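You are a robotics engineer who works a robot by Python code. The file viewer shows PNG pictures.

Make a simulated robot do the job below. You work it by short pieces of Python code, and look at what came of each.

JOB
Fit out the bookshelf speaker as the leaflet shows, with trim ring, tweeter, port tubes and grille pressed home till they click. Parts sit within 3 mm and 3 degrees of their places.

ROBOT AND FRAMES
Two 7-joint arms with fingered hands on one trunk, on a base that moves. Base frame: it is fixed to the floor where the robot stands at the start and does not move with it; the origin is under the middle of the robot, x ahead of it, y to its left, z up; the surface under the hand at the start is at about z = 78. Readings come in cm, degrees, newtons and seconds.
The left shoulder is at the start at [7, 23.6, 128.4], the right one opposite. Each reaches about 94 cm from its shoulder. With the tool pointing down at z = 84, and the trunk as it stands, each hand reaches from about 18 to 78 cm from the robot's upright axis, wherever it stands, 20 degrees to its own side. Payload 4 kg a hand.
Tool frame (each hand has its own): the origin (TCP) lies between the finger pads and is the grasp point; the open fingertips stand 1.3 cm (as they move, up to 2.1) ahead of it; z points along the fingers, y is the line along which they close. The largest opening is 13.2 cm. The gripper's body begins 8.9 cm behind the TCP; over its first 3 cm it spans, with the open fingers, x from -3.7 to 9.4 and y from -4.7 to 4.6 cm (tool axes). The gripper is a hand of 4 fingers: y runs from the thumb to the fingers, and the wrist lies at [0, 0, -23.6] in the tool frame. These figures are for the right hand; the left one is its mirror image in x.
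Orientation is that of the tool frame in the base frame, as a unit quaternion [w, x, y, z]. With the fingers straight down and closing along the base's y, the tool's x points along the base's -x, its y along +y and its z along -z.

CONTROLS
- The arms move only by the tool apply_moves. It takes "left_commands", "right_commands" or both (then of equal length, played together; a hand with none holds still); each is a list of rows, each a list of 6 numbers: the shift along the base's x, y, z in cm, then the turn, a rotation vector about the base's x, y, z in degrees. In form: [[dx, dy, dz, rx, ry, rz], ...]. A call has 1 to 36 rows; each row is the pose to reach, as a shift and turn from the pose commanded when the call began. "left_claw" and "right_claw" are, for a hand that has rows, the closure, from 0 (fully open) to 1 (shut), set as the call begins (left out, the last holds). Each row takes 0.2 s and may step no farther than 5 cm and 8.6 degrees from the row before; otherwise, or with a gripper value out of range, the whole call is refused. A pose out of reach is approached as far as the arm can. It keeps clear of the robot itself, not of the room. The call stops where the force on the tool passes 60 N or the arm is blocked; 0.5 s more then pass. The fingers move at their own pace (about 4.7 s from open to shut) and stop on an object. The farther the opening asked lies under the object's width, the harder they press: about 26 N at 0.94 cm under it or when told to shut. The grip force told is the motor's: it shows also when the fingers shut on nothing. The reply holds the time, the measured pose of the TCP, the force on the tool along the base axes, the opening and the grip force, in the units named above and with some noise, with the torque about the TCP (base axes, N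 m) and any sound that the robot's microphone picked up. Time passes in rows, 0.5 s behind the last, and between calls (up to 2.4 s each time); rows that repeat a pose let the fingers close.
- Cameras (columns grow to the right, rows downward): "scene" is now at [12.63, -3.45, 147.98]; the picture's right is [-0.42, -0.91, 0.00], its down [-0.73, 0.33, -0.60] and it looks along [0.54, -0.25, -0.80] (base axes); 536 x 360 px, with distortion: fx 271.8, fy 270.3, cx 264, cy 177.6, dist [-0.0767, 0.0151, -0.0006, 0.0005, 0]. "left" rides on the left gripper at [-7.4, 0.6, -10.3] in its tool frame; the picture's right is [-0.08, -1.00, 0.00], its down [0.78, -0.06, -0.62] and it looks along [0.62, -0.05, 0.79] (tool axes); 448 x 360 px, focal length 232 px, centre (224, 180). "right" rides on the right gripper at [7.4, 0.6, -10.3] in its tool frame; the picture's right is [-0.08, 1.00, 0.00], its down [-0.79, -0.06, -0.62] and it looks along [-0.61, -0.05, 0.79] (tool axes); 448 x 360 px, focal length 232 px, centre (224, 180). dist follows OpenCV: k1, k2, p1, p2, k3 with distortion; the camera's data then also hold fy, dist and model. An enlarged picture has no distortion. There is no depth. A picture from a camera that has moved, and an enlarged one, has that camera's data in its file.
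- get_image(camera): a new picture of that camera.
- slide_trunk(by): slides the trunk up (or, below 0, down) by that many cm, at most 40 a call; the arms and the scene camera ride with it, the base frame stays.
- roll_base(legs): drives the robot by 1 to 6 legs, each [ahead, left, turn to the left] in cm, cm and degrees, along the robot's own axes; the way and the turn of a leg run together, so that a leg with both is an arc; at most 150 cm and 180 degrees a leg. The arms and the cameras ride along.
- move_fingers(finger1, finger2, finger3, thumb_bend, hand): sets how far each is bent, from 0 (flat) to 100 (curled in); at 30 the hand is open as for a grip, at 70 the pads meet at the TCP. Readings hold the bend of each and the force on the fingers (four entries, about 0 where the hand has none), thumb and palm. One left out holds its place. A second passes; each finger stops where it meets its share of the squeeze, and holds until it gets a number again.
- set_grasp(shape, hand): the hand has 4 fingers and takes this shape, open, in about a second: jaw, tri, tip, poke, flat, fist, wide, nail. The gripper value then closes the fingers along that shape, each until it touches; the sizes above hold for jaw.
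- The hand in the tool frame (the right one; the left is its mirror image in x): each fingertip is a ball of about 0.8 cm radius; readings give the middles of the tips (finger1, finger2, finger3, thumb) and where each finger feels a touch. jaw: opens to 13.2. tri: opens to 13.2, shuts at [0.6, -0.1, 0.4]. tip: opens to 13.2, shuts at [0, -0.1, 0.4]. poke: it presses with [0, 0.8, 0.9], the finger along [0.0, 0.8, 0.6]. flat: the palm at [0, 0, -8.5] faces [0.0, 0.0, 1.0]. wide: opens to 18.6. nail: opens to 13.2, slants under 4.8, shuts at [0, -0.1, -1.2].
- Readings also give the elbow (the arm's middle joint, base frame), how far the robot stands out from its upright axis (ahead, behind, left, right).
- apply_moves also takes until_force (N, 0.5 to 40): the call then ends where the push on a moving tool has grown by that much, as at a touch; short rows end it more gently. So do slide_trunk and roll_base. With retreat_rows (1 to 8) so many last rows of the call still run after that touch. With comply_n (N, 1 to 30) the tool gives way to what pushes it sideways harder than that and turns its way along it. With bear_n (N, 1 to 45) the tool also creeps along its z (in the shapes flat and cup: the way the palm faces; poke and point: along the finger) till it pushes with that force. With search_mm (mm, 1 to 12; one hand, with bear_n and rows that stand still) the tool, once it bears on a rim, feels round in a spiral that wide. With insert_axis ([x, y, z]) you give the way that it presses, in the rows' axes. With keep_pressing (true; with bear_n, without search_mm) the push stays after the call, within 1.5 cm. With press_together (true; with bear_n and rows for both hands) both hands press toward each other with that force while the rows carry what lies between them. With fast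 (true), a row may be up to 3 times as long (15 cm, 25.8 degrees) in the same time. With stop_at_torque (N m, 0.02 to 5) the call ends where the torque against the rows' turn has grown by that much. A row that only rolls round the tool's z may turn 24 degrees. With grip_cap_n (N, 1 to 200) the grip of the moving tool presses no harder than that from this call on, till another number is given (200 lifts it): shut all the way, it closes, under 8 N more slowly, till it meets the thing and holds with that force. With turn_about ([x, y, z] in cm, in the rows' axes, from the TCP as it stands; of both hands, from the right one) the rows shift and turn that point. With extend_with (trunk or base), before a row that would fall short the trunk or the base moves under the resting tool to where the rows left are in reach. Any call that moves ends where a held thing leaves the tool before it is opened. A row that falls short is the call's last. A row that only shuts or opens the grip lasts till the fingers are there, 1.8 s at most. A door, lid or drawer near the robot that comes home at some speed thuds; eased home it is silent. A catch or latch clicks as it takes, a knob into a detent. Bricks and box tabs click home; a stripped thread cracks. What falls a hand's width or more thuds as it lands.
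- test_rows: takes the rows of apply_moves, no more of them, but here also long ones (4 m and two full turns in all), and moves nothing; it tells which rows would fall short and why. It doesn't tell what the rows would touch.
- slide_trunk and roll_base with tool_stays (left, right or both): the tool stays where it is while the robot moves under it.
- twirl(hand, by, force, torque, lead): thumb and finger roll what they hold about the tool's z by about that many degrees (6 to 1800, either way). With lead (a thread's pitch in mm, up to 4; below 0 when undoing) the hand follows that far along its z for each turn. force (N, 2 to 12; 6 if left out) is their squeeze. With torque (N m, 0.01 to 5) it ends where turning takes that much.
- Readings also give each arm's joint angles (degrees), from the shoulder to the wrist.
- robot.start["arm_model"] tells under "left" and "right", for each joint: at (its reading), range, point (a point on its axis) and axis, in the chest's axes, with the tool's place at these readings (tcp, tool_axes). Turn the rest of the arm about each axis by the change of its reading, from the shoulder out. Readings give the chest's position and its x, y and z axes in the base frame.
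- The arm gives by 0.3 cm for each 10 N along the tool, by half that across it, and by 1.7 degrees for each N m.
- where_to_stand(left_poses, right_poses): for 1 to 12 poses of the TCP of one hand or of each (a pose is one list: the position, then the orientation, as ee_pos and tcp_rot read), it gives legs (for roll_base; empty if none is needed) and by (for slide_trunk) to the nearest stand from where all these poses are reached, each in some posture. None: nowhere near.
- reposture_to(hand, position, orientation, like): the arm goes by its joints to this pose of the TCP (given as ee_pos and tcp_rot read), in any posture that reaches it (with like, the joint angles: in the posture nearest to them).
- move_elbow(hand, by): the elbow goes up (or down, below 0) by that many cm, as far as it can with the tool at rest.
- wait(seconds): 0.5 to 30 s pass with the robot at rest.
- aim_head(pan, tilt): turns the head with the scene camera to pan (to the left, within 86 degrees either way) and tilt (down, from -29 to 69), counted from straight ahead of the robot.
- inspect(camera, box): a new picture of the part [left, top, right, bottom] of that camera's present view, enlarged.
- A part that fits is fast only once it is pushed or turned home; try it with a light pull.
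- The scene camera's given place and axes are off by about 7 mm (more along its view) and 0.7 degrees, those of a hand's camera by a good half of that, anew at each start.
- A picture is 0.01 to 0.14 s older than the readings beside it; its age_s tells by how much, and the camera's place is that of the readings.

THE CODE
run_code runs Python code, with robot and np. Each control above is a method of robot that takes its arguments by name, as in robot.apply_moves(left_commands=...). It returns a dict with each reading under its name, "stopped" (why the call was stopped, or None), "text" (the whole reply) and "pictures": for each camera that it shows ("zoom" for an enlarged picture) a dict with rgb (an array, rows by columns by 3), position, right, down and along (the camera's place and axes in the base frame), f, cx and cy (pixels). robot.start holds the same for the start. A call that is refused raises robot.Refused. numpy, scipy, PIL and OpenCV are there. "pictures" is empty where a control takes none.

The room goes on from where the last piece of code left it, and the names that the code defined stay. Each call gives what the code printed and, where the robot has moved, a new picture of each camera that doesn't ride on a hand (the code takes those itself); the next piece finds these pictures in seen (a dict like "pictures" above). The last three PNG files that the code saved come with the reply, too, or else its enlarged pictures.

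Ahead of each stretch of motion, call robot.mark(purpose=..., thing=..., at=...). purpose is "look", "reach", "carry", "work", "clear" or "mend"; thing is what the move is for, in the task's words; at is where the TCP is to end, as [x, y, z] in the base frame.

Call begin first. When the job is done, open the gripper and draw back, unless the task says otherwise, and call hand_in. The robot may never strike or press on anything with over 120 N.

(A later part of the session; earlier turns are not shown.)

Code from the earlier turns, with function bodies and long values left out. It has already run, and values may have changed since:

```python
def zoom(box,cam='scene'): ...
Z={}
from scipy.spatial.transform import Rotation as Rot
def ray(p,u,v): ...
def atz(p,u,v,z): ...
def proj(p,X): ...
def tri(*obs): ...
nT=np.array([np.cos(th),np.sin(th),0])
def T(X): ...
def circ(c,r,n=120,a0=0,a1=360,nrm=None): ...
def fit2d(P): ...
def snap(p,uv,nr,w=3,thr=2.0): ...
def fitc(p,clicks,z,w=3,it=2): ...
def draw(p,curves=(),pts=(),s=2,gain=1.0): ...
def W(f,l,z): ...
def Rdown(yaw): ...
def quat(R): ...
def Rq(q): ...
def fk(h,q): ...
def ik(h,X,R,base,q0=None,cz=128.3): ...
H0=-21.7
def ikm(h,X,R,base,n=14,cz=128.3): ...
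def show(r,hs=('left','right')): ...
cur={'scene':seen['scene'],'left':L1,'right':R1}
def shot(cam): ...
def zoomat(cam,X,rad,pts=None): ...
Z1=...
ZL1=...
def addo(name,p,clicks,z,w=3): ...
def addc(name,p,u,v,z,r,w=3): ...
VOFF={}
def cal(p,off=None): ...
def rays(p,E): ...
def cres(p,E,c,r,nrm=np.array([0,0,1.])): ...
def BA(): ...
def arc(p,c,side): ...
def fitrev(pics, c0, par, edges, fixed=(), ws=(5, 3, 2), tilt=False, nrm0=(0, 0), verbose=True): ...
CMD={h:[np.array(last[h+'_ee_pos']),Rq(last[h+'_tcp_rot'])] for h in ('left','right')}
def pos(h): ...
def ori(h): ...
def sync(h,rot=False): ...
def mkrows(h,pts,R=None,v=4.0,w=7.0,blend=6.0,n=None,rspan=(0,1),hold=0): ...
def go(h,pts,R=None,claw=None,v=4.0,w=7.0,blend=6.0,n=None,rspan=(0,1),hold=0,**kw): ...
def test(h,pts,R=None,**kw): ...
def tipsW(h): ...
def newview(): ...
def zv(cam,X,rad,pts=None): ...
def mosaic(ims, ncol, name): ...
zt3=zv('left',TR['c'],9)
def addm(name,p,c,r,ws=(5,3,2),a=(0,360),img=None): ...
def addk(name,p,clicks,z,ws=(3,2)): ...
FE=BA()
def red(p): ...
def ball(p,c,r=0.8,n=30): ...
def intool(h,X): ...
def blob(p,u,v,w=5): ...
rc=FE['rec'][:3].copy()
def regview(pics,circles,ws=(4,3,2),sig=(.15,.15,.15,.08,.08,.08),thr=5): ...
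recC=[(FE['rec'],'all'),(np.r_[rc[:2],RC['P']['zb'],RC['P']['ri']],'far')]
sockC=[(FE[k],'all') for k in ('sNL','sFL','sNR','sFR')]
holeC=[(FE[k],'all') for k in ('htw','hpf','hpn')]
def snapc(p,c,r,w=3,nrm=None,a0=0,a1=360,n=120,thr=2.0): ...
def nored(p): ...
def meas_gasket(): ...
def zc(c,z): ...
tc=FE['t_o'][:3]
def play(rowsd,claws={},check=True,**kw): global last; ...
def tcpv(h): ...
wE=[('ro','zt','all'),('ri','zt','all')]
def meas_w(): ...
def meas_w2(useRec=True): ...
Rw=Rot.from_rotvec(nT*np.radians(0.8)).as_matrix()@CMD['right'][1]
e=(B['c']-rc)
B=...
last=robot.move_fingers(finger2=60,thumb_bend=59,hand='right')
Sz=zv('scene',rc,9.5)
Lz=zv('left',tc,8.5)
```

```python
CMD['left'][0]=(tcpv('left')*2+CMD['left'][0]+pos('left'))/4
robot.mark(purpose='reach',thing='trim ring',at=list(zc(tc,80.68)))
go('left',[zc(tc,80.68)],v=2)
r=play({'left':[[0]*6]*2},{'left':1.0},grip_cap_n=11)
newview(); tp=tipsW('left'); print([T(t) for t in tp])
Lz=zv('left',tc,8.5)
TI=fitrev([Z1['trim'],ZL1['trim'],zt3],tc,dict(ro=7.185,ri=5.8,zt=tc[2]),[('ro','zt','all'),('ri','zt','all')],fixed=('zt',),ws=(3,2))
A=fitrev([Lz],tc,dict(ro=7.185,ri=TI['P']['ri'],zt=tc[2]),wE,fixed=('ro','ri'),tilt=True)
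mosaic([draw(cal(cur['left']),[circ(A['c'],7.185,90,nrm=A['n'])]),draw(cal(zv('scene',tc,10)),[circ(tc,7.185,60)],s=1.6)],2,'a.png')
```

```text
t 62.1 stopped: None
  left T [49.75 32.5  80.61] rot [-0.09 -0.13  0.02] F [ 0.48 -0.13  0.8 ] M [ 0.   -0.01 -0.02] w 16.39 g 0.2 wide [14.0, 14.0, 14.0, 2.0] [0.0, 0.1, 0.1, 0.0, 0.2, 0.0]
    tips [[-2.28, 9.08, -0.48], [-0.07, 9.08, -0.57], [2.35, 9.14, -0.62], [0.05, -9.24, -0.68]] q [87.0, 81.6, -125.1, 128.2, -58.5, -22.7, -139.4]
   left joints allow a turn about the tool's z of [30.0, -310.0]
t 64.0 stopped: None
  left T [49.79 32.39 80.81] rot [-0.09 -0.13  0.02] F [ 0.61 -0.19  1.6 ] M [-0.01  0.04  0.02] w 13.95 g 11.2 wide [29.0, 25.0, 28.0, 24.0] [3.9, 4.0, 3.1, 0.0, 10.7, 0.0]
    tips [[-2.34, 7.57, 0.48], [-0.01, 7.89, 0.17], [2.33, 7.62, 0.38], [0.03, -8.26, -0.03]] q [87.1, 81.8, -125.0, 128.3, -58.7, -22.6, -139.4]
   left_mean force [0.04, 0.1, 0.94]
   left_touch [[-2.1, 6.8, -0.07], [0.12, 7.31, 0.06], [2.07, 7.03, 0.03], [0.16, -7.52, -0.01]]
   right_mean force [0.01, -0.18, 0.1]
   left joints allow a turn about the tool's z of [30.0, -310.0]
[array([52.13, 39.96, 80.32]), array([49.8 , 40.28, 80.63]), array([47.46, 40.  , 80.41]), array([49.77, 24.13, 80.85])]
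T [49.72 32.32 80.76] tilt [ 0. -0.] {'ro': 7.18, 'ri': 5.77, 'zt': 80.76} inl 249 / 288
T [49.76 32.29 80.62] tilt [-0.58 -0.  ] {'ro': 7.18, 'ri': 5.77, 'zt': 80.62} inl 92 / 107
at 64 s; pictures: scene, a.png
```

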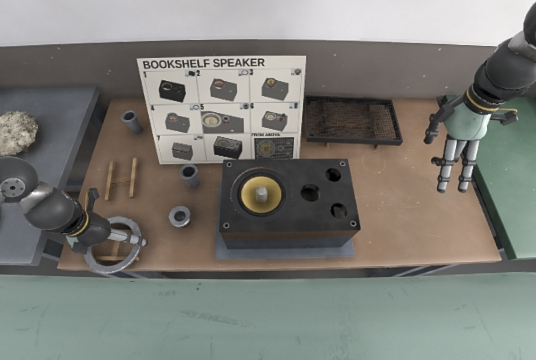

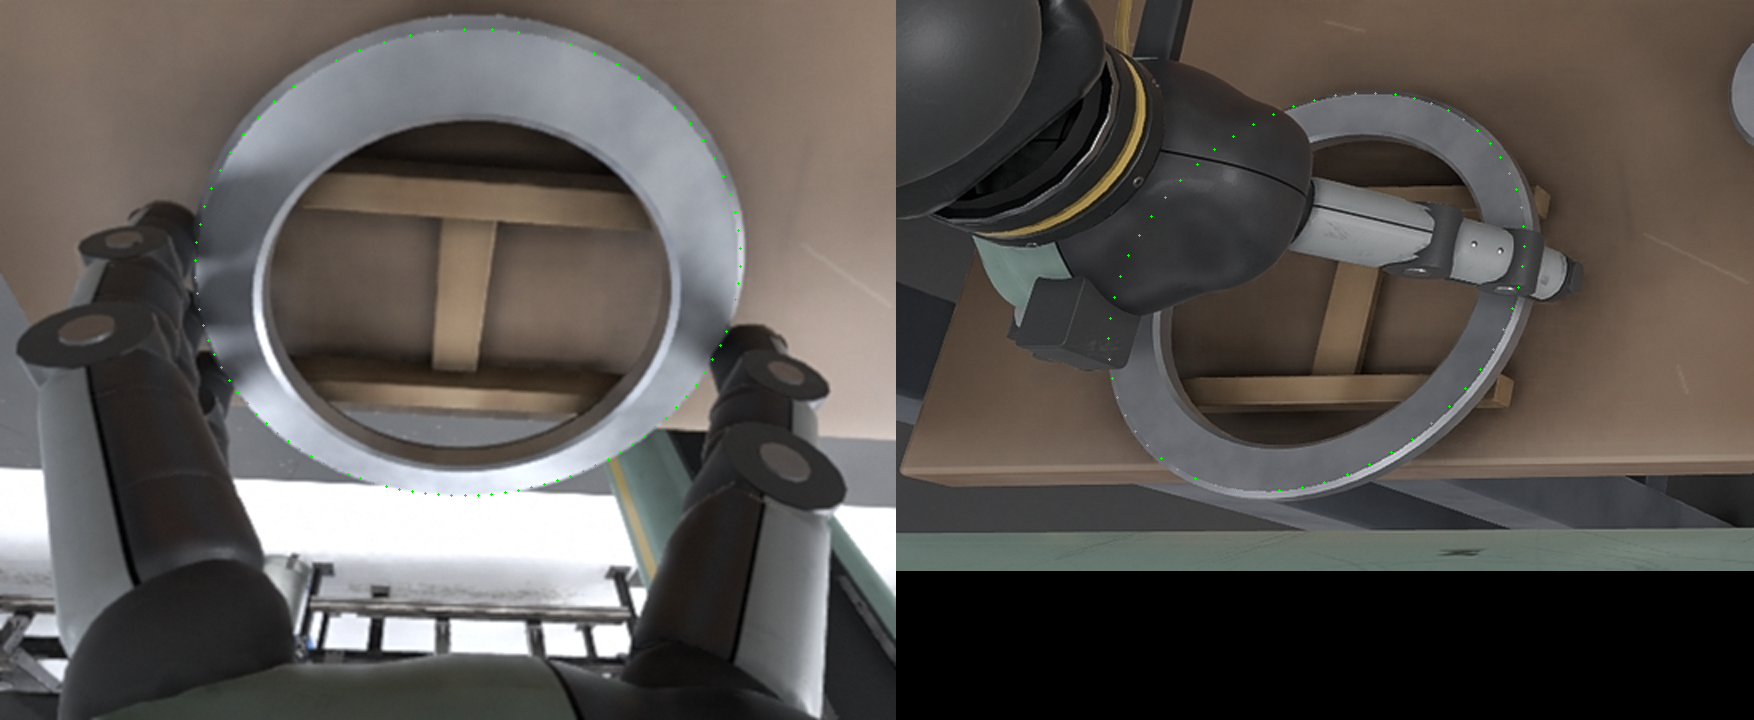

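```python
robot.mark(purpose='carry',thing='trim ring',at=list(zc(rc,94.4)))
off=CMD['left'][0]-tc; off[2]=0
go('left',[CMD['left'][0]+[0,0,3],W(61,28,98),W(60.5,8,98.5),zc(rc,98)+off,zc(rc,95.3)+off],v=3.2,blend=8)
newview()
def meas_t():
    Lz=zv('left',rc,8.6); Sz=zv('scene',zc(rc,94),10); Sr=zv('scene',FE['htw'][:3],9); Lp=zv('left',zc(rc,93),5)
    VOFF.pop(Lz['view'],0); VOFF.pop(Sz['view'],0)
    regview([Sz,Sr],sockC+holeC); regview([Lz,Lp],[(np.r_[wseat,4.5],'all'),(np.r_[wseat+[0,0,1.54],.9],'all')],ws=(8,5,3,2))
    c0=pos('left')+ori('left')@[0,-.1,.1]
    A=fitrev([Lz],c0,dict(ro=7.185,ri=5.77,zt=c0[2]),wE,fixed=('ro','ri'),ws=(6,4,3,2),tilt=True)
    B=fitrev([Lz,Sz],A['c'],dict(ro=7.185,ri=5.77,zt=A['c'][2]),[('ro','zt','all',[0]),('ri','zt','all',[0]),('ro','zt','near',[1]),('ri','zt','near',[1])],fixed=('ro','ri'),ws=(3,2),tilt=True,nrm0=A['n'][:2])
    print('offset',T(A['c']-rc),T(B['c']-rc)); mosaic([draw(cal(p),[circ(wseat,4.5,60),circ(B['c'],7.185,90,nrm=B['n']),circ(B['c'],5.77,60,nrm=B['n'])]+[circ(c[:3],c[3],20) for c,_ in sockC+holeC],s=1.7,gain=1.2) for p in (Lz,Sz)],2,'a.png'); return A,B
wseat=W(57.82,-5.62,92.70)
A,B=meas_t()
Rz=zv('right',zc(rc,95),10); mosaic([draw(cur['right']),draw(Rz,gain=1.4)],2,'b.png')
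```

```text
t 69.1 stopped: None
  left T [57.77 -5.46 95.22] rot [-0.09 -0.13  0.02] F [-0.59  0.41 -0.3 ] M [-0.01  0.03  0.  ] w 13.79 g 10.7 wide [28.0, 25.0, 28.0, 25.0] [3.9, 4.2, 3.3, 0.1, 11.3, 0.0]
    tips [[-2.28, 7.57, 0.42], [-0.03, 8.0, 0.24], [2.33, 7.62, 0.38], [0.03, -8.26, -0.03]] q [105.0, 9.4, -108.7, 119.2, -68.7, 5.1, -71.3]
   left_touch [[-2.09, 6.9, 0.04], [0.14, 7.22, 0.05], [2.08, 7.04, -0.01], [0.1, -7.51, 0.08]]
   left joints allow a turn about the tool's z of [100.0, -240.0]
s19 [-0.   -0.02 -0.03  0.   -0.    0.01] inl 233 / 246
l19 [-0.07 -0.07  0.09 -0.01  0.01  0.01] inl 226 / 228
T [57.86 -5.51 95.14] tilt [ 0.12 -0.26] {'ro': 7.18, 'ri': 5.77, 'zt': 95.14} inl 75 / 95
T [57.85 -5.53 95.14] tilt [ 0.09 -0.4 ] {'ro': 7.18, 'ri': 5.77, 'zt': 95.14} inl 82 / 137
offset [0.09 0.09 1.93] [0.08 0.07 1.93]
at 69 s; pictures: scene, a.png, b.png
```

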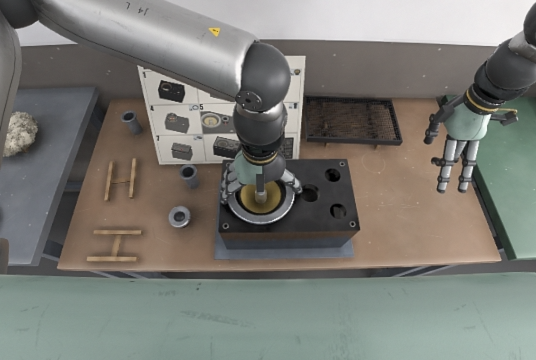

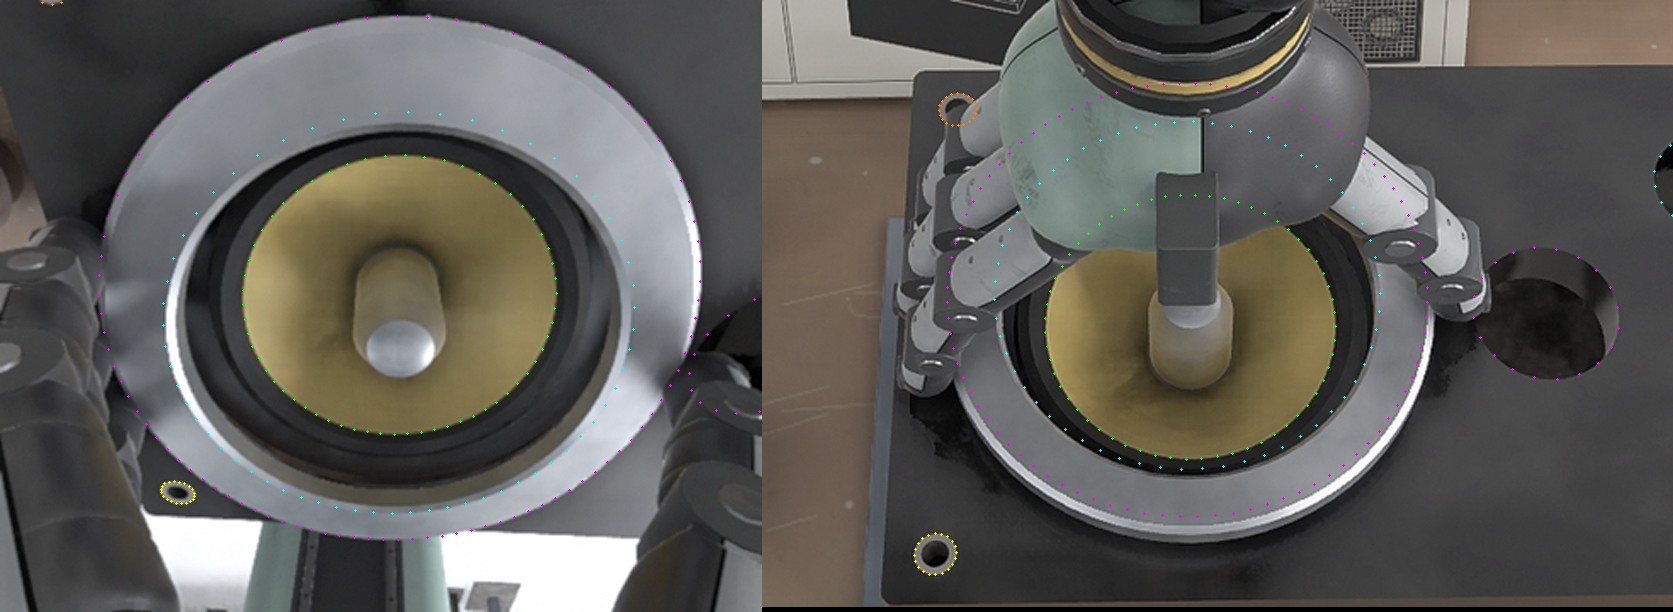

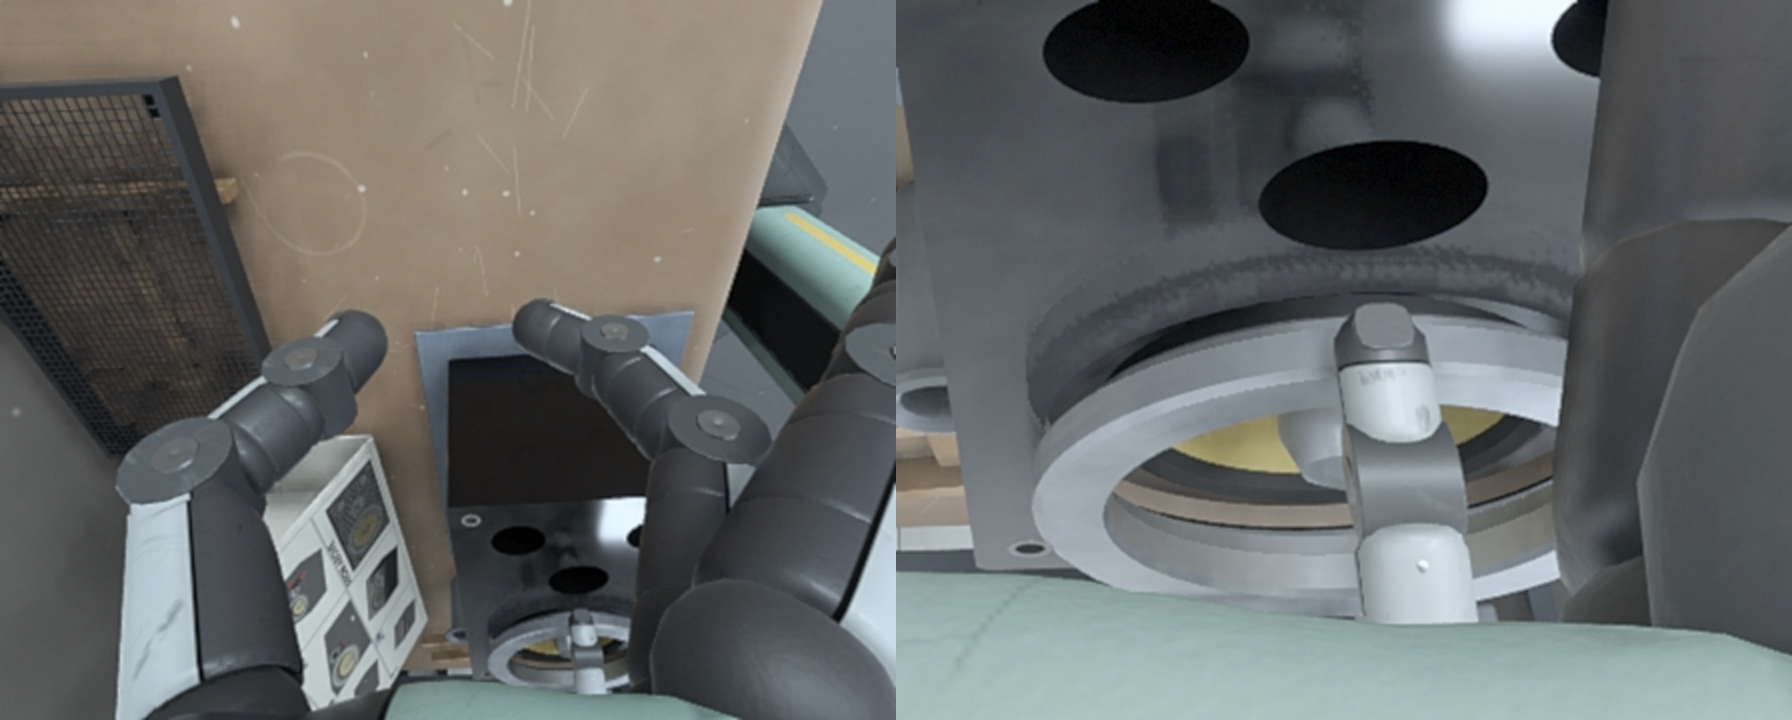

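```python
tE=[('ro','zt','all'),('ri','zt','all')]
TS=fitrev([Z1['trim'],ZL1['trim'],zt3,Lz],tc,dict(ro=7.38,ri=5.6,zt=tc[2]-.2),[('ro','zt','near',[0,1,2]),('ri','zt','far',[0,1,2])],fixed=('zt',),ws=(2,2))
def meas_t(dz=.3):
    Lz=zv('left',rc,8.6); Sz=zv('scene',zc(rc,94),10); Sr=zv('scene',FE['htw'][:3],9); Lp=zv('left',zc(rc,93),5)
    VOFF.pop(Lz['view'],0); VOFF.pop(Sz['view'],0)
    regview([Sz,Sr],sockC+holeC); regview([Lz,Lp],[(np.r_[wseat,4.5],'all'),(np.r_[wseat+[0,0,1.54],.9],'all')],ws=(8,5,3,2))
    c0=tcpv('left')+ori('left')@[0.1,-.1,dz]
    A=fitrev([Lz],c0,dict(ro=7.38,ri=5.6,zt=c0[2]),[('ro','zt','all'),('ri','zt','near')],fixed=('ro',),ws=(6,4,3,2),tilt=True)
    top=A['c']+.2*A['n']
    print('offset of top',T(top-rc),'tcp',T(tcpv('left'))); mosaic([draw(cal(p),[circ(A['c'],7.38,90,nrm=A['n']),circ(top,7.185,90,nrm=A['n']),circ(top,5.8,60,nrm=A['n']),circ(A['c'],A['P']['ri'],60,nrm=A['n'])],s=1.7,gain=1.0) for p in (Lz,Sz)],2,'a.png'); return top
top=meas_t()
```

```text
T [49.71 32.32 80.56] tilt [ 0. -0.] {'ro': 7.37, 'ri': 5.65, 'zt': 80.56} inl 280 / 331
s19 [-0.   -0.02 -0.03  0.   -0.    0.01] inl 233 / 243
l19 [-0.07 -0.07  0.09 -0.01  0.01  0.01] inl 228 / 228
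T [57.66 -5.54 94.88] tilt [-0.2  -0.31] {'ro': 7.38, 'ri': 5.61, 'zt': 94.88} inl 116 / 125
offset of top [-0.11  0.06  1.88] tcp [57.69 -5.53 95.22]
at 69 s; pictures: a.png
```

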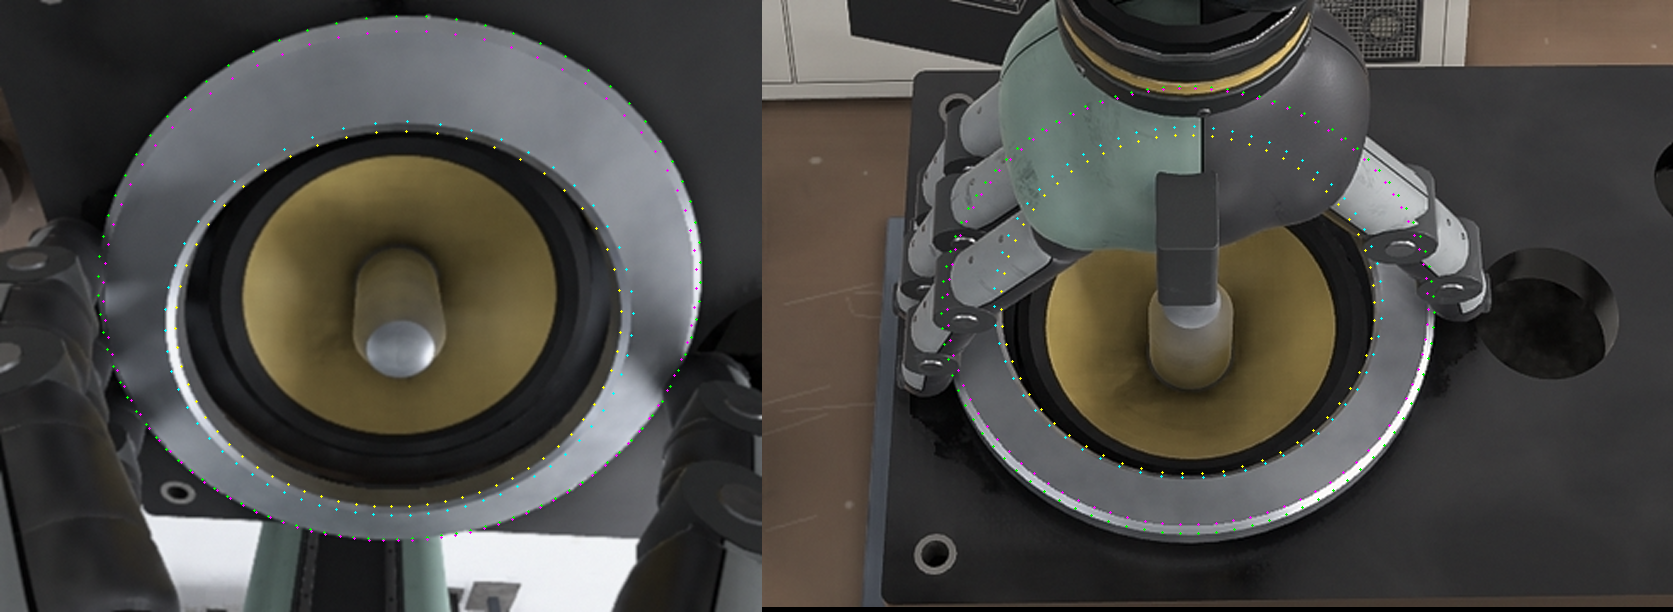

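```python
go('left',[CMD['left'][0]+W(.11,-.06,-.2)],n=1)
newview(); top=meas_t(); e=top-rc; e[2]=0
if np.linalg.norm(e)<0.08:
    rows=[list(-0.6*e+[0,0,-z])+[0,0,0] for z in np.arange(.1,1.11,.1)]
    r=play({'left':rows},until_force=5.0)
    newview(); top=meas_t()
    mosaic([draw(zv('right',zc(rc,94),9),gain=1.4)],1,'b.png')
```

```text
t 69.9 stopped: None
  left T [57.97 -5.5  95.03] rot [-0.09 -0.13  0.02] F [-0.04  0.09  0.6 ] M [ 0.03 -0.02 -0.03] w 13.78 g 11.1 wide [28.0, 25.0, 27.0, 25.0] [4.1, 4.3, 2.7, 0.1, 10.8, 0.1]
    tips [[-2.28, 7.57, 0.42], [-0.03, 8.0, 0.24], [2.33, 7.62, 0.38], [0.03, -8.26, -0.03]] q [104.9, 9.3, -108.8, 118.8, -68.6, 4.9, -71.5]
   left_touch [[-2.08, 6.9, -0.02], [0.1, 7.28, -0.02], [2.1, 7.09, 0.02], [0.09, -7.53, 0.01]]
   left joints allow a turn about the tool's z of [100.0, -240.0]
s20 [-0.   -0.02 -0.02 -0.   -0.   -0.  ] inl 233 / 240
l20 [-0.06 -0.03 -0.01 -0.01  0.01  0.01] inl 227 / 228
T [57.78 -5.61 94.7 ] tilt [-0.16 -0.25] {'ro': 7.38, 'ri': 5.6, 'zt': 94.7} inl 116 / 125
offset of top [ 0.01 -0.01  1.7 ] tcp [57.82 -5.6  95.04]
t 72.5 stopped: stopped in row 10 (left hand): the force on the tool changed by as much as was asked; the commanded pose now lies on the row's line, as far along as the tool got
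  left T [57.81 -5.57 94.31] rot [ 0.13 -0.09 -0.09] F [ 0.97 -0.26  1.5 ] M [ 0.11 -0.04  0.05] w 13.81 g 11.3 wide [28.0, 25.0, 27.0, 25.0] [5.3, 4.4, 2.9, 0.1, 10.6, 0.1]
    tips [[-2.28, 7.57, 0.42], [-0.03, 8.0, 0.24], [2.3, 7.8, 0.42], [-0.07, -8.1, 0.01]] q [104.2, 8.8, -109.3, 118.3, -68.5, 4.3, -71.6]
   left_touch [[-2.18, 7.05, 0.25], [0.06, 7.4, -0.06], [2.28, 7.27, 0.2], [0.13, -7.45, 0.09]]
   left joints allow a turn about the tool's z of [100.0, -240.0]
   stopped in row 10 (left hand) the force on the tool changed by as much as was asked; the commanded pose now lies on the row's line, as far along as the tool got
s21 [ 0.   -0.03 -0.03 -0.   -0.   -0.  ] inl 232 / 245
l21 [-0.06  0.09  0.07 -0.02  0.02  0.02] inl 227 / 228
T [57.77 -5.61 94.16] tilt [-0.32 -0.55] {'ro': 7.38, 'ri': 5.6, 'zt': 94.16} inl 121 / 124
offset of top [-0.01 -0.01  1.16] tcp [57.78 -5.64 94.5 ]
at 73 s; pictures: scene, a.png, b.png
```

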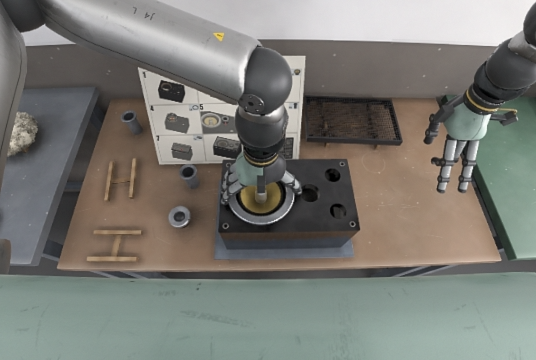

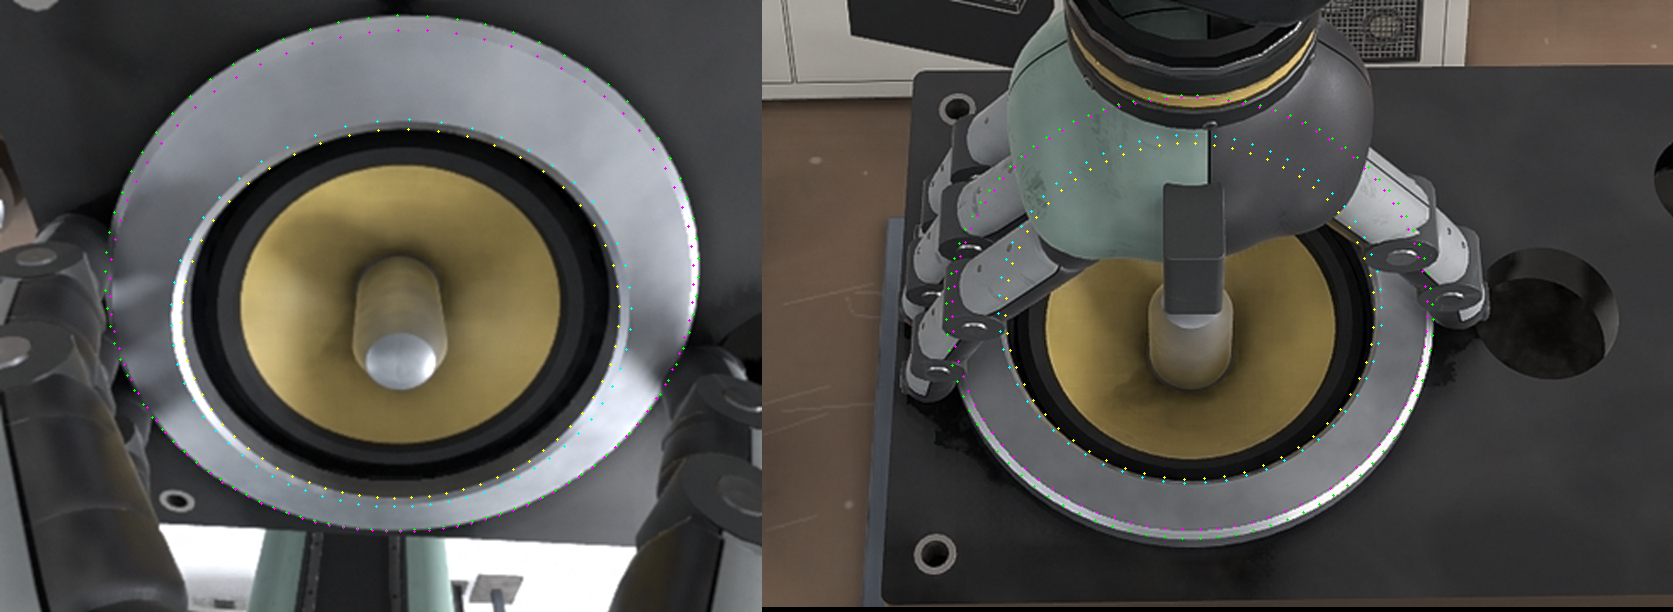

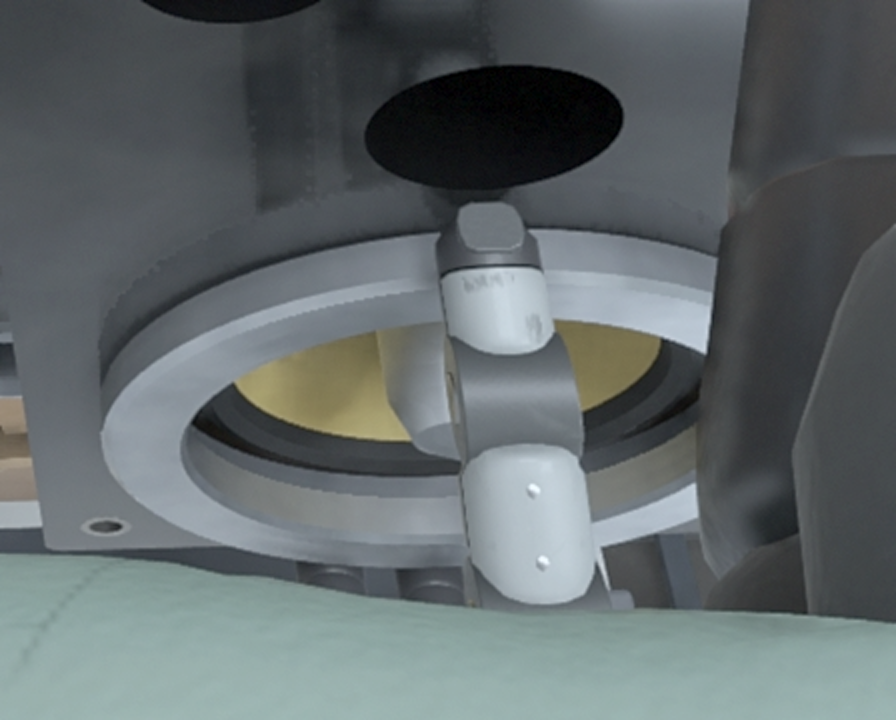

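```python
robot.mark(purpose='work',thing='trim ring',at=list(zc(rc,95.4)))
CMD['left'][0]=tcpv('left')
play({'left':[[0]*6,[0]*6,[0,0,.2,0,0,0],[0,0,.9,0,0,0],[0,0,1.7,0,0,0]]},{'left':0.14})
newview(); top=meas_t(dz=2.05)
play({'left':[[0]*6]},{'left':0.41},grip_cap_n=200)
print([T(t) for t in tipsW('left')])
```

```text
t 75.1 stopped: None
  left T [57.87 -5.58 96.14] rot [-0.13  0.09  0.02] F [-0.09 -0.58  0.8 ] M [ 0.02 -0.03  0.01] w 16.04 g 0.1 wide [18.0, 17.0, 17.0, 6.0] [0.1, 0.0, 0.0, 0.1, 0.0, 0.1]
    tips [[-2.35, 8.7, -0.44], [0.0, 8.77, -0.23], [2.28, 8.88, -0.43], [0.06, -8.93, -0.52]] q [105.8, 9.6, -107.6, 119.3, -69.4, 6.3, -71.1]
   left joints allow a turn about the tool's z of [100.0, -240.0]
s22 [ 0.   -0.02 -0.02 -0.    0.    0.  ] inl 210 / 229
l22 [-0.08  0.1  -0.01 -0.02  0.01  0.01] inl 227 / 228
T [57.77 -5.6  94.12] tilt [-0.04 -0.07] {'ro': 7.38, 'ri': 5.6, 'zt': 94.12} inl 123 / 128
offset of top [0.   0.01 1.12] tcp [57.71 -5.68 96.18]
t 77.0 stopped: None
  left T [57.9  -5.58 96.11] rot [-0.13  0.09  0.02] F [-0.15  0.37  0.2 ] M [ 0.    0.02 -0.01] w 11.02 g 0.1 wide [37.0, 37.0, 37.0, 36.0] [0.0, 0.0, 0.1, 0.0, 0.1, 0.0]
    tips [[-2.3, 6.34, 0.59], [0.03, 6.15, 0.56], [2.3, 6.19, 0.53], [-0.04, -6.5, 0.37]] q [105.8, 9.6, -107.6, 119.2, -69.4, 6.3, -71.2]
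   left_mean force [-0.1, 0.0, 0.06]
   right_mean force [0.11, 0.01, 0.08]
   left joints allow a turn about the tool's z of [100.0, -240.0]
[array([60.19,  0.76, 95.5 ]), array([57.86,  0.57, 95.54]), array([55.59,  0.61, 95.57]), array([ 57.94, -12.08,  95.76])]
at 77 s; pictures: scene, a.png
```

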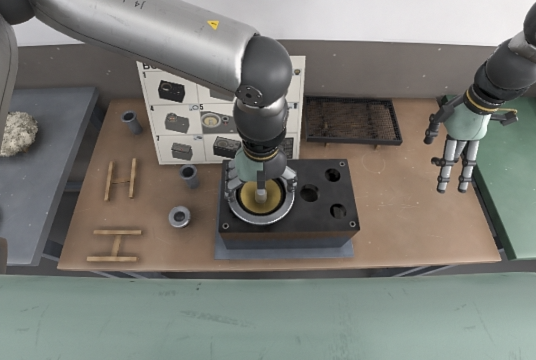

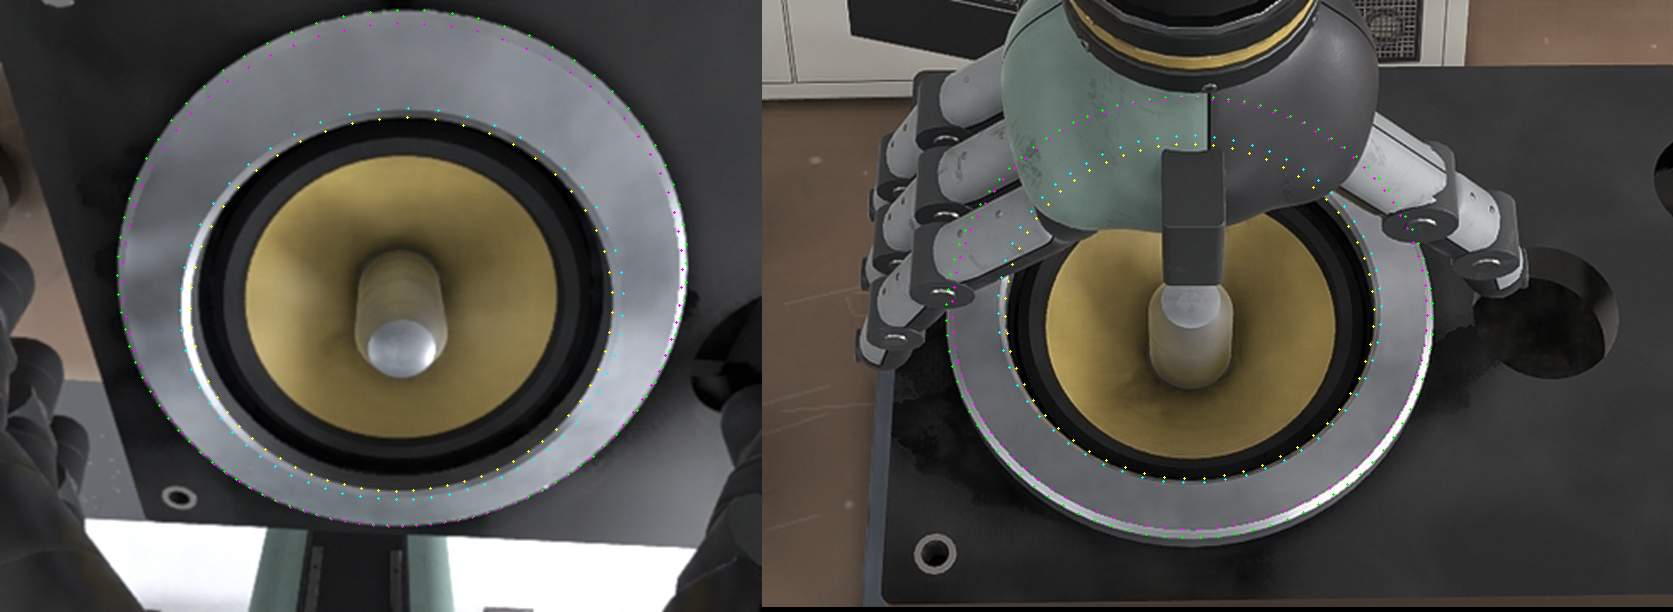

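```python
rows=[list(W(0,.08,-z))+[0,0,0] for z in [.3]+list(np.arange(.5,1.91,.14))]
r=play({'left':rows},until_force=25.0)
def meas_t2():
    Lz=zv('left',rc,8.6); Sz=zv('scene',zc(rc,94),10); Sr=zv('scene',FE['htw'][:3],9); Lp=zv('left',zc(rc,93),5)
    regview([Sz,Sr],sockC+holeC); regview([Lz,Lp],[(np.r_[wseat,4.5],'all'),(np.r_[wseat+[0,0,1.54],.9],'all')],ws=(8,5,3,2))
    A=fitrev([Lz],rc,dict(ro=7.38,ri=5.6,zt=94.02),[('ro','zt','all'),('ri','zt','near')],fixed=('ro','ri'),ws=(5,4,3,2),tilt=True)
    top=A['c']+.2*A['n']
    print('offset of top',T(top-rc),'tcp',T(tcpv('left'))); mosaic([draw(cal(p),[circ(A['c'],7.38,90,nrm=A['n']),circ(A['c'],A['P']['ri'],60,nrm=A['n'])],s=1.7,gain=1.0) for p in (Lz,Sz)],2,'a.png'); return top
newview(); meas_t2()
mosaic([draw(zv('right',zc(rc,94),9),gain=1.4)],1,'b.png')
```

```text
t 79.7 stopped: stopped in row 11 (left hand): the force on the tool changed by as much as was asked; the commanded pose now lies on the row's line, as far along as the tool got
  left T [57.93 -5.52 95.54] rot [ 0.25 -0.07  0.02] F [ 0.95 -0.48  2.4 ] M [ 0.19 -0.07 -0.08] w 10.99 g 0.1 wide [36.0, 37.0, 36.0, 37.0] [1.7, 0.0, 0.8, 0.0, 0.3, 0.0]
    tips [[-2.3, 6.34, 0.59], [-0.03, 6.32, 0.52], [2.33, 6.31, 0.5], [-0.09, -6.5, 0.29]] q [105.2, 9.2, -108.1, 118.8, -69.5, 5.6, -71.4]
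   left_touch [[-2.11, 6.79, 1.3], None, [2.37, 6.78, 1.35], None]
   left joints allow a turn about the tool's z of [100.0, -240.0]
   heard snap
   stopped in row 11 (left hand) the force on the tool changed by as much as was asked; the commanded pose now lies on the row's line, as far along as the tool got
s23 [-0.01 -0.03 -0.01 -0.    0.01  0.01] inl 232 / 247
l23 [-0.04  0.03  0.01 -0.02  0.01  0.01] inl 226 / 228
T [57.81 -5.62 94.01] tilt [-0.05 -0.09] {'ro': 7.38, 'ri': 5.6, 'zt': 94.01} inl 113 / 120
offset of top [ 0.04 -0.01  1.01] tcp [57.86 -5.62 95.59]
at 80 s; pictures: scene, a.png, b.png
```

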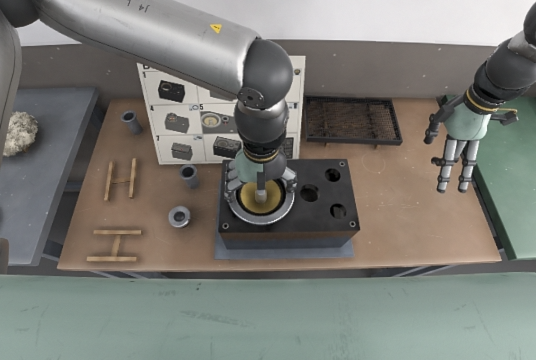

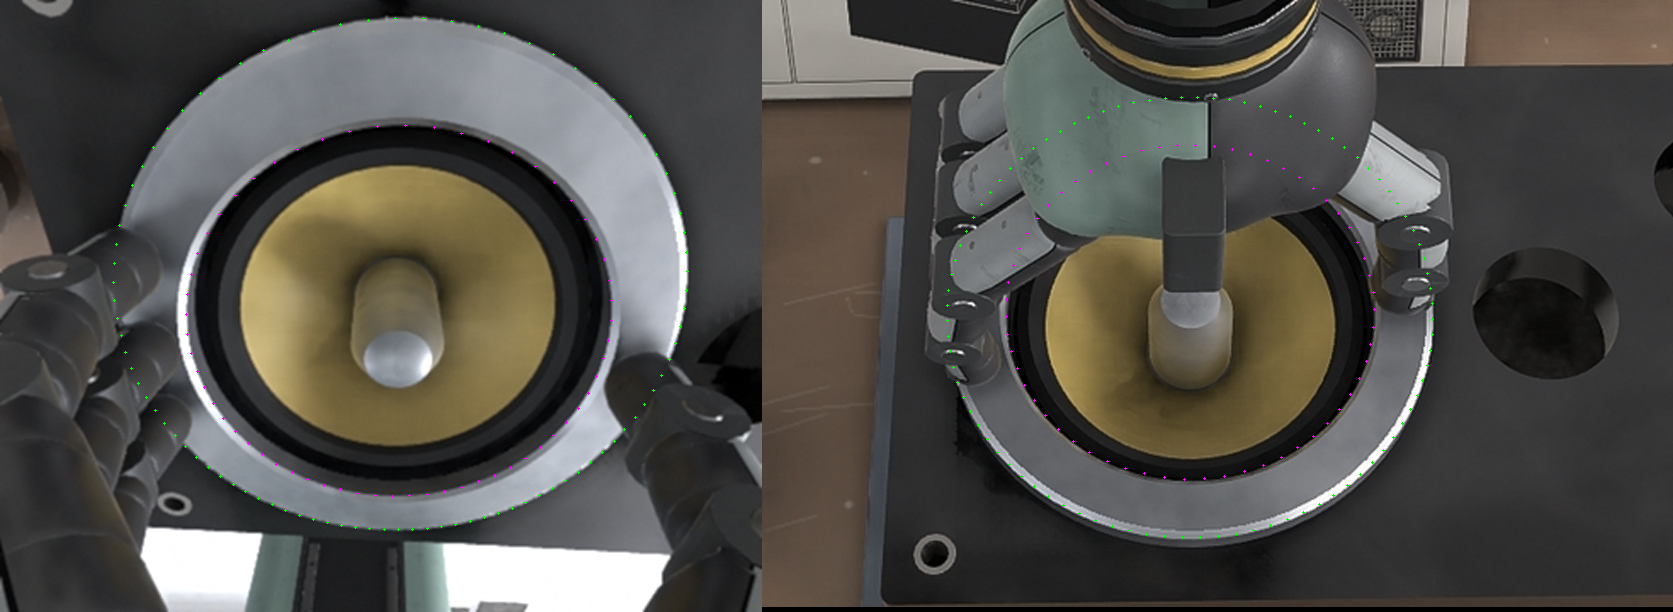

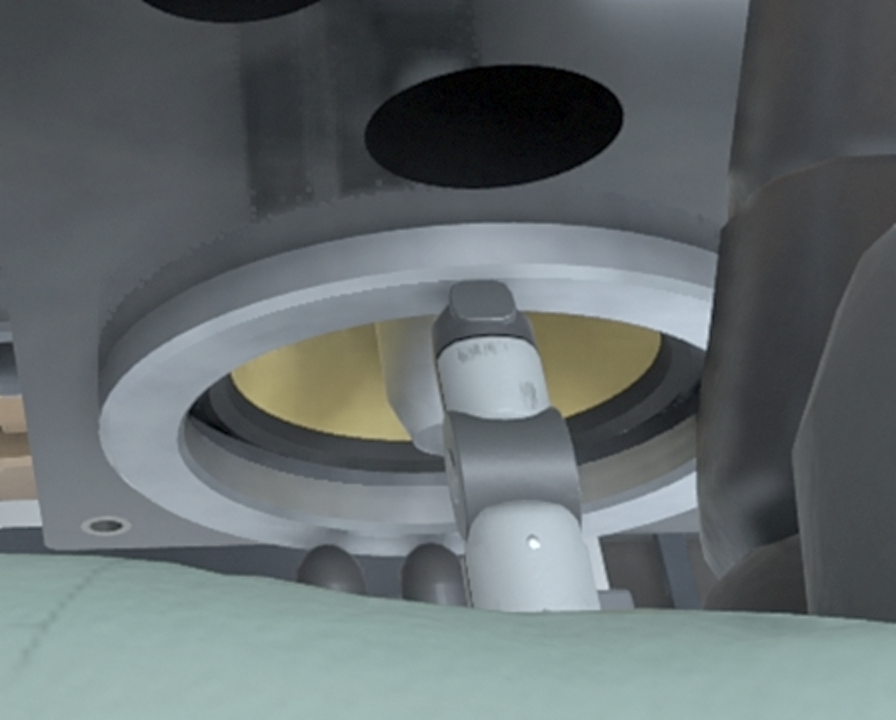

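```python
Rz=zv('right',zc(rc,94),9); Rh=zv('right',W(60,-20,93.2),7)
regview([Rz,Rh],holeC[:2]+[sockC[1],sockC[3]],ws=(8,5,3,2))
q=cal(Rz)
for nm,(u,v,rr) in dict(bottom=(255,111.5,7.38),shoulder=(255,132.5,7.38)).items():
    zz=np.linspace(92,95,301); d=[abs(np.linalg.norm((atz(q,u,v,z)-W(57.81,-5.62,0))[:2])-rr) for z in zz]; print(nm,zz[np.argmin(d)])
robot.mark(purpose='work',thing='trim ring',at=list(zc(rc,94.6)))
CMD['left'][0]=tcpv('left')
play({'left':[[0,0,.4,0,0,0]]*8+[[0,0,-.3,0,0,0],[0,0,-1.0,0,0,0]]},{'left':0.15})
play({'left':[[0]*6]*2},{'left':1.0},grip_cap_n=11)
r=play({'left':[[0,0,z,0,0,0] for z in (.1,.2,.3,.4,.5)]},until_force=4.0)
newview(); meas_t2()
```

```text
r23 [-0.03  0.   -0.04  0.01 -0.04 -0.05] inl 146 / 174
bottom 93.25
shoulder 94.0
t 82.1 stopped: None
  left T [57.87 -5.43 94.32] rot [-0.02  0.11 -0.09] F [ 0.   0.  -0.8] M [ 0.02 -0.02  0.02] w 15.89 g 0.1 wide [18.0, 18.0, 18.0, 6.0] [0.1, 0.1, 0.0, 0.1, 0.1, 0.0]
    tips [[-2.36, 8.69, -0.29], [0.0, 8.64, -0.27], [2.37, 8.69, -0.28], [-0.03, -8.82, -0.54]] q [103.9, 9.3, -109.1, 118.4, -68.8, 4.1, -71.9]
   left joints allow a turn about the tool's z of [100.0, -240.0]
t 84.1 stopped: None
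  left T [57.78 -5.51 94.56] rot [ 0.02 -0.11  0.14] F [-0.13  1.67  3.9 ] M [ 0.01 -0.03  0.06] w 13.76 g 11.4 wide [30.0, 26.0, 29.0, 23.0] [4.7, 3.1, 5.3, 0.0, 10.7, 0.0]
    tips [[-2.31, 7.59, 0.5], [0.0, 7.75, 0.33], [2.25, 7.56, 0.41], [-0.01, -8.18, 0.02]] q [104.0, 9.2, -109.0, 118.4, -68.8, 4.2, -71.8]
   left_mean force [0.4, 0.73, 1.31]
   left_touch [[-2.1, 6.98, 0.49], [0.08, 7.24, 0.27], [2.13, 7.02, 0.35], [0.16, -7.66, 0.27]]
   right_mean force [0.09, -0.03, -0.04]
   left joints allow a turn about the tool's z of [100.0, -240.0]
t 85.4 stopped: stopped in row 4 (left hand): the force on the tool changed by as much as was asked; the commanded pose now lies on the row's line, as far along as the tool got
  left T [57.77 -5.49 94.6 ] rot [-0.13  0.09  0.14] F [ 0.48  0.95 -1.  ] M [-0.05 -0.04  0.04] w 13.48 g 11.2 wide [30.0, 26.0, 29.0, 26.0] [5.1, 2.9, 4.9, 0.1, 10.0, 0.0]
    tips [[-2.27, 7.42, 0.49], [0.0, 7.75, 0.33], [2.25, 7.56, 0.41], [-0.01, -8.18, 0.02]] q [104.0, 9.5, -108.9, 118.7, -68.8, 4.1, -71.8]
   left_touch [[-2.22, 6.95, 0.42], [0.18, 7.16, 0.24], [2.07, 6.91, 0.32], [0.07, -7.6, 0.34]]
   left joints allow a turn about the tool's z of [100.0, -240.0]
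   stopped in row 4 (left hand) the force on the tool changed by as much as was asked; the commanded pose now lies on the row's line, as far along as the tool got
s24 [-0.   -0.04 -0.03 -0.01 -0.    0.01] inl 237 / 247
l24 [-0.08  0.14 -0.06 -0.03  0.02  0.02] inl 227 / 228
T [57.81 -5.62 94.01] tilt [-0.   -0.16] {'ro': 7.38, 'ri': 5.6, 'zt': 94.01} inl 119 / 123
offset of top [ 0.04 -0.01  1.01] tcp [57.8  -5.5  94.65]
at 85 s; pictures: scene, a.png
```

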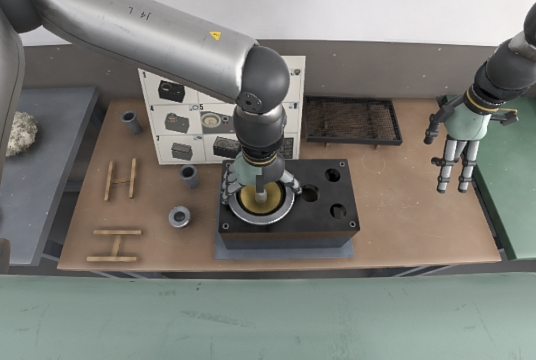

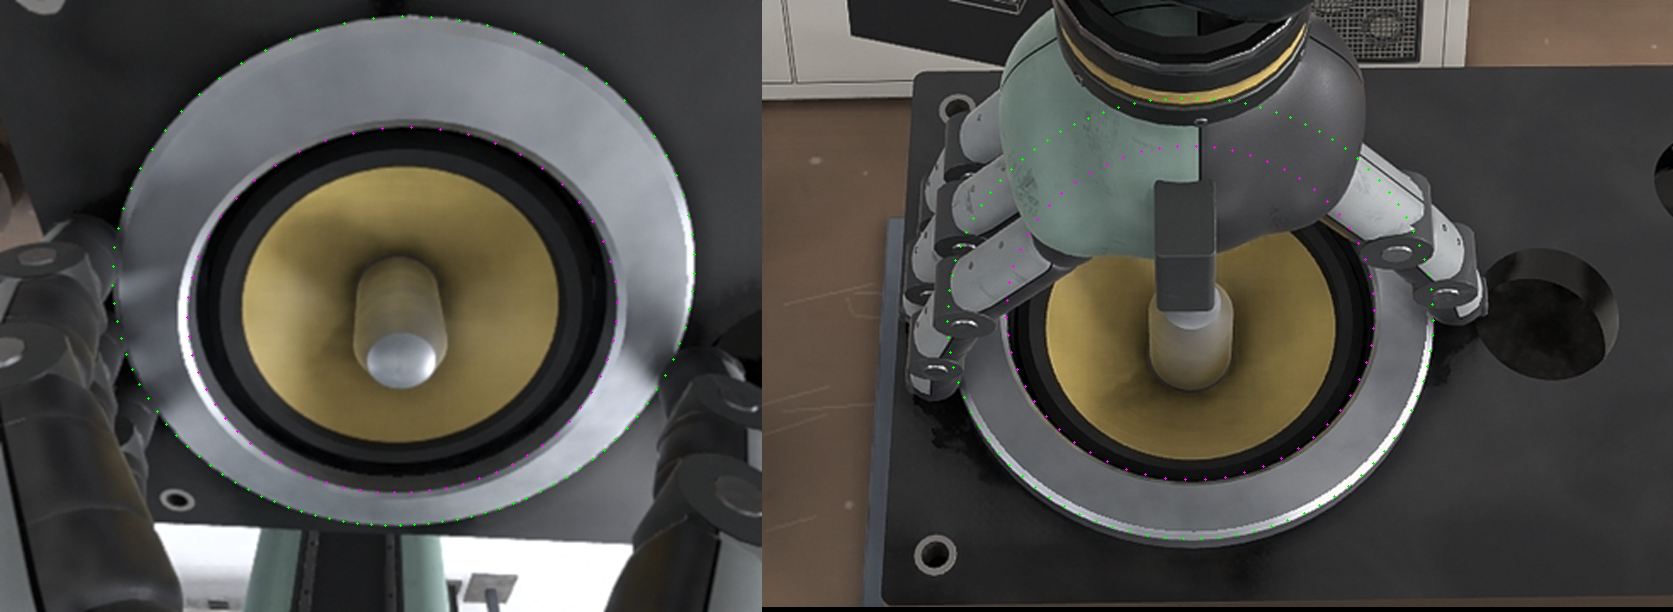

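```python
r=play({'left':[[0,0,.15,0,0,0]]*4})
newview(); meas_t2()
tw=FE['tw_o'][:3]
p1=fitc(cal(Z1['port1']),[(272,63),(336,112),(195,130),(250,178)],85.5); p2=fitc(cal(Z1['port2']),[(270,76),(318,110),(193,132),(240,166)],85.5)
P1=fitrev([Z1['port1'],Z['port1'],ZL1['port1']],p1['c'],dict(ro=2.35,zt=85.5,zb=85.2),[('ro','zt','far'),('ro','zb','near')],ws=(8,5,3,2))
P1b=fitrev([Z1['port1'],Z['port1']],P1['c'],dict(ro=1.75,zt=77.9),[('ro','zt','near')],fixed=('zt',),ws=(8,5,3,2))
P2=fitrev([Z1['port2'],Z['port2']],p2['c'],dict(ro=P1['P']['ro'],zt=P1['P']['zt'],zb=P1['P']['zb']),[('ro','zt','far'),('ro','zb','near')],fixed=('zt','zb'),ws=(8,5,3,2))
P2b=fitrev([Z1['port2'],Z['port2']],P2['c'],dict(ro=1.75,zt=77.9),[('ro','zt','near')],fixed=('zt',),ws=(8,5,3,2))
mosaic([P1['ims'][0],P1['ims'][1],P2['ims'][0],P2b['ims'][1]],2,'b.png')
Lt=zv('left',zc(tw,80),5)
mosaic([draw(cal(p),[circ(tw,2.69,40),circ(zc(tw,81.38),2.94,40),circ(zc(tw,80.4),2.94,40),circ(zc(tw,77.9),2.17,40)],s=1.6,gain=1.5) for p in (Z['tweeter'],Lt)],2,'c.png')
```

```text
t 86.3 stopped: None
  left T [57.86 -5.38 94.54] rot [-0.32 -0.18  0.02] F [ 0.77  3.21 -3.4 ] M [-0.17 -0.03  0.05] w 13.48 g 11.1 wide [30.0, 26.0, 30.0, 17.0] [4.7, 2.9, 5.4, 0.1, 8.4, 0.0]
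    tips [[-2.27, 7.42, 0.49], [0.0, 7.75, 0.33], [2.25, 7.56, 0.41], [-0.01, -8.18, 0.02]] q [104.0, 9.5, -108.8, 118.7, -68.8, 4.1, -71.8]
   left_mean force [1.12, 2.12, -3.22]
   left_touch [[-2.12, 6.89, 0.4], [0.16, 7.21, 0.4], [2.15, 6.92, 0.31], [0.09, -7.65, 0.35]]
   right_mean force [0.02, 0.2, 0.17]
   left joints allow a turn about the tool's z of [100.0, -240.0]
s25 [-0.01 -0.02 -0.03  0.   -0.    0.01] inl 233 / 247
l25 [-0.09  0.14 -0.06 -0.03  0.01  0.02] inl 227 / 228
T [57.81 -5.62 94.01] tilt [-0.01 -0.13] {'ro': 7.38, 'ri': 5.6, 'zt': 94.01} inl 118 / 124
offset of top [ 0.04 -0.01  1.  ] tcp [57.85 -5.49 94.65]
T [68.09 13.73 85.22] tilt [ 0. -0.] {'ro': 2.4, 'zt': 85.22, 'zb': 85.23} inl 267 / 281
T [68.01 13.68 77.9 ] tilt [-0.  0.] {'ro': 1.7, 'zt': 77.9} inl 56 / 107
T [87.7  34.38 85.22] tilt [0. 0.] {'ro': 2.26, 'zt': 85.22, 'zb': 85.23} inl 127 / 199
T [87.7  34.25 77.9 ] tilt [-0.  0.] {'ro': 1.63, 'zt': 77.9} inl 60 / 119
at 86 s; pictures: scene, a.png, b.png, c.png
```

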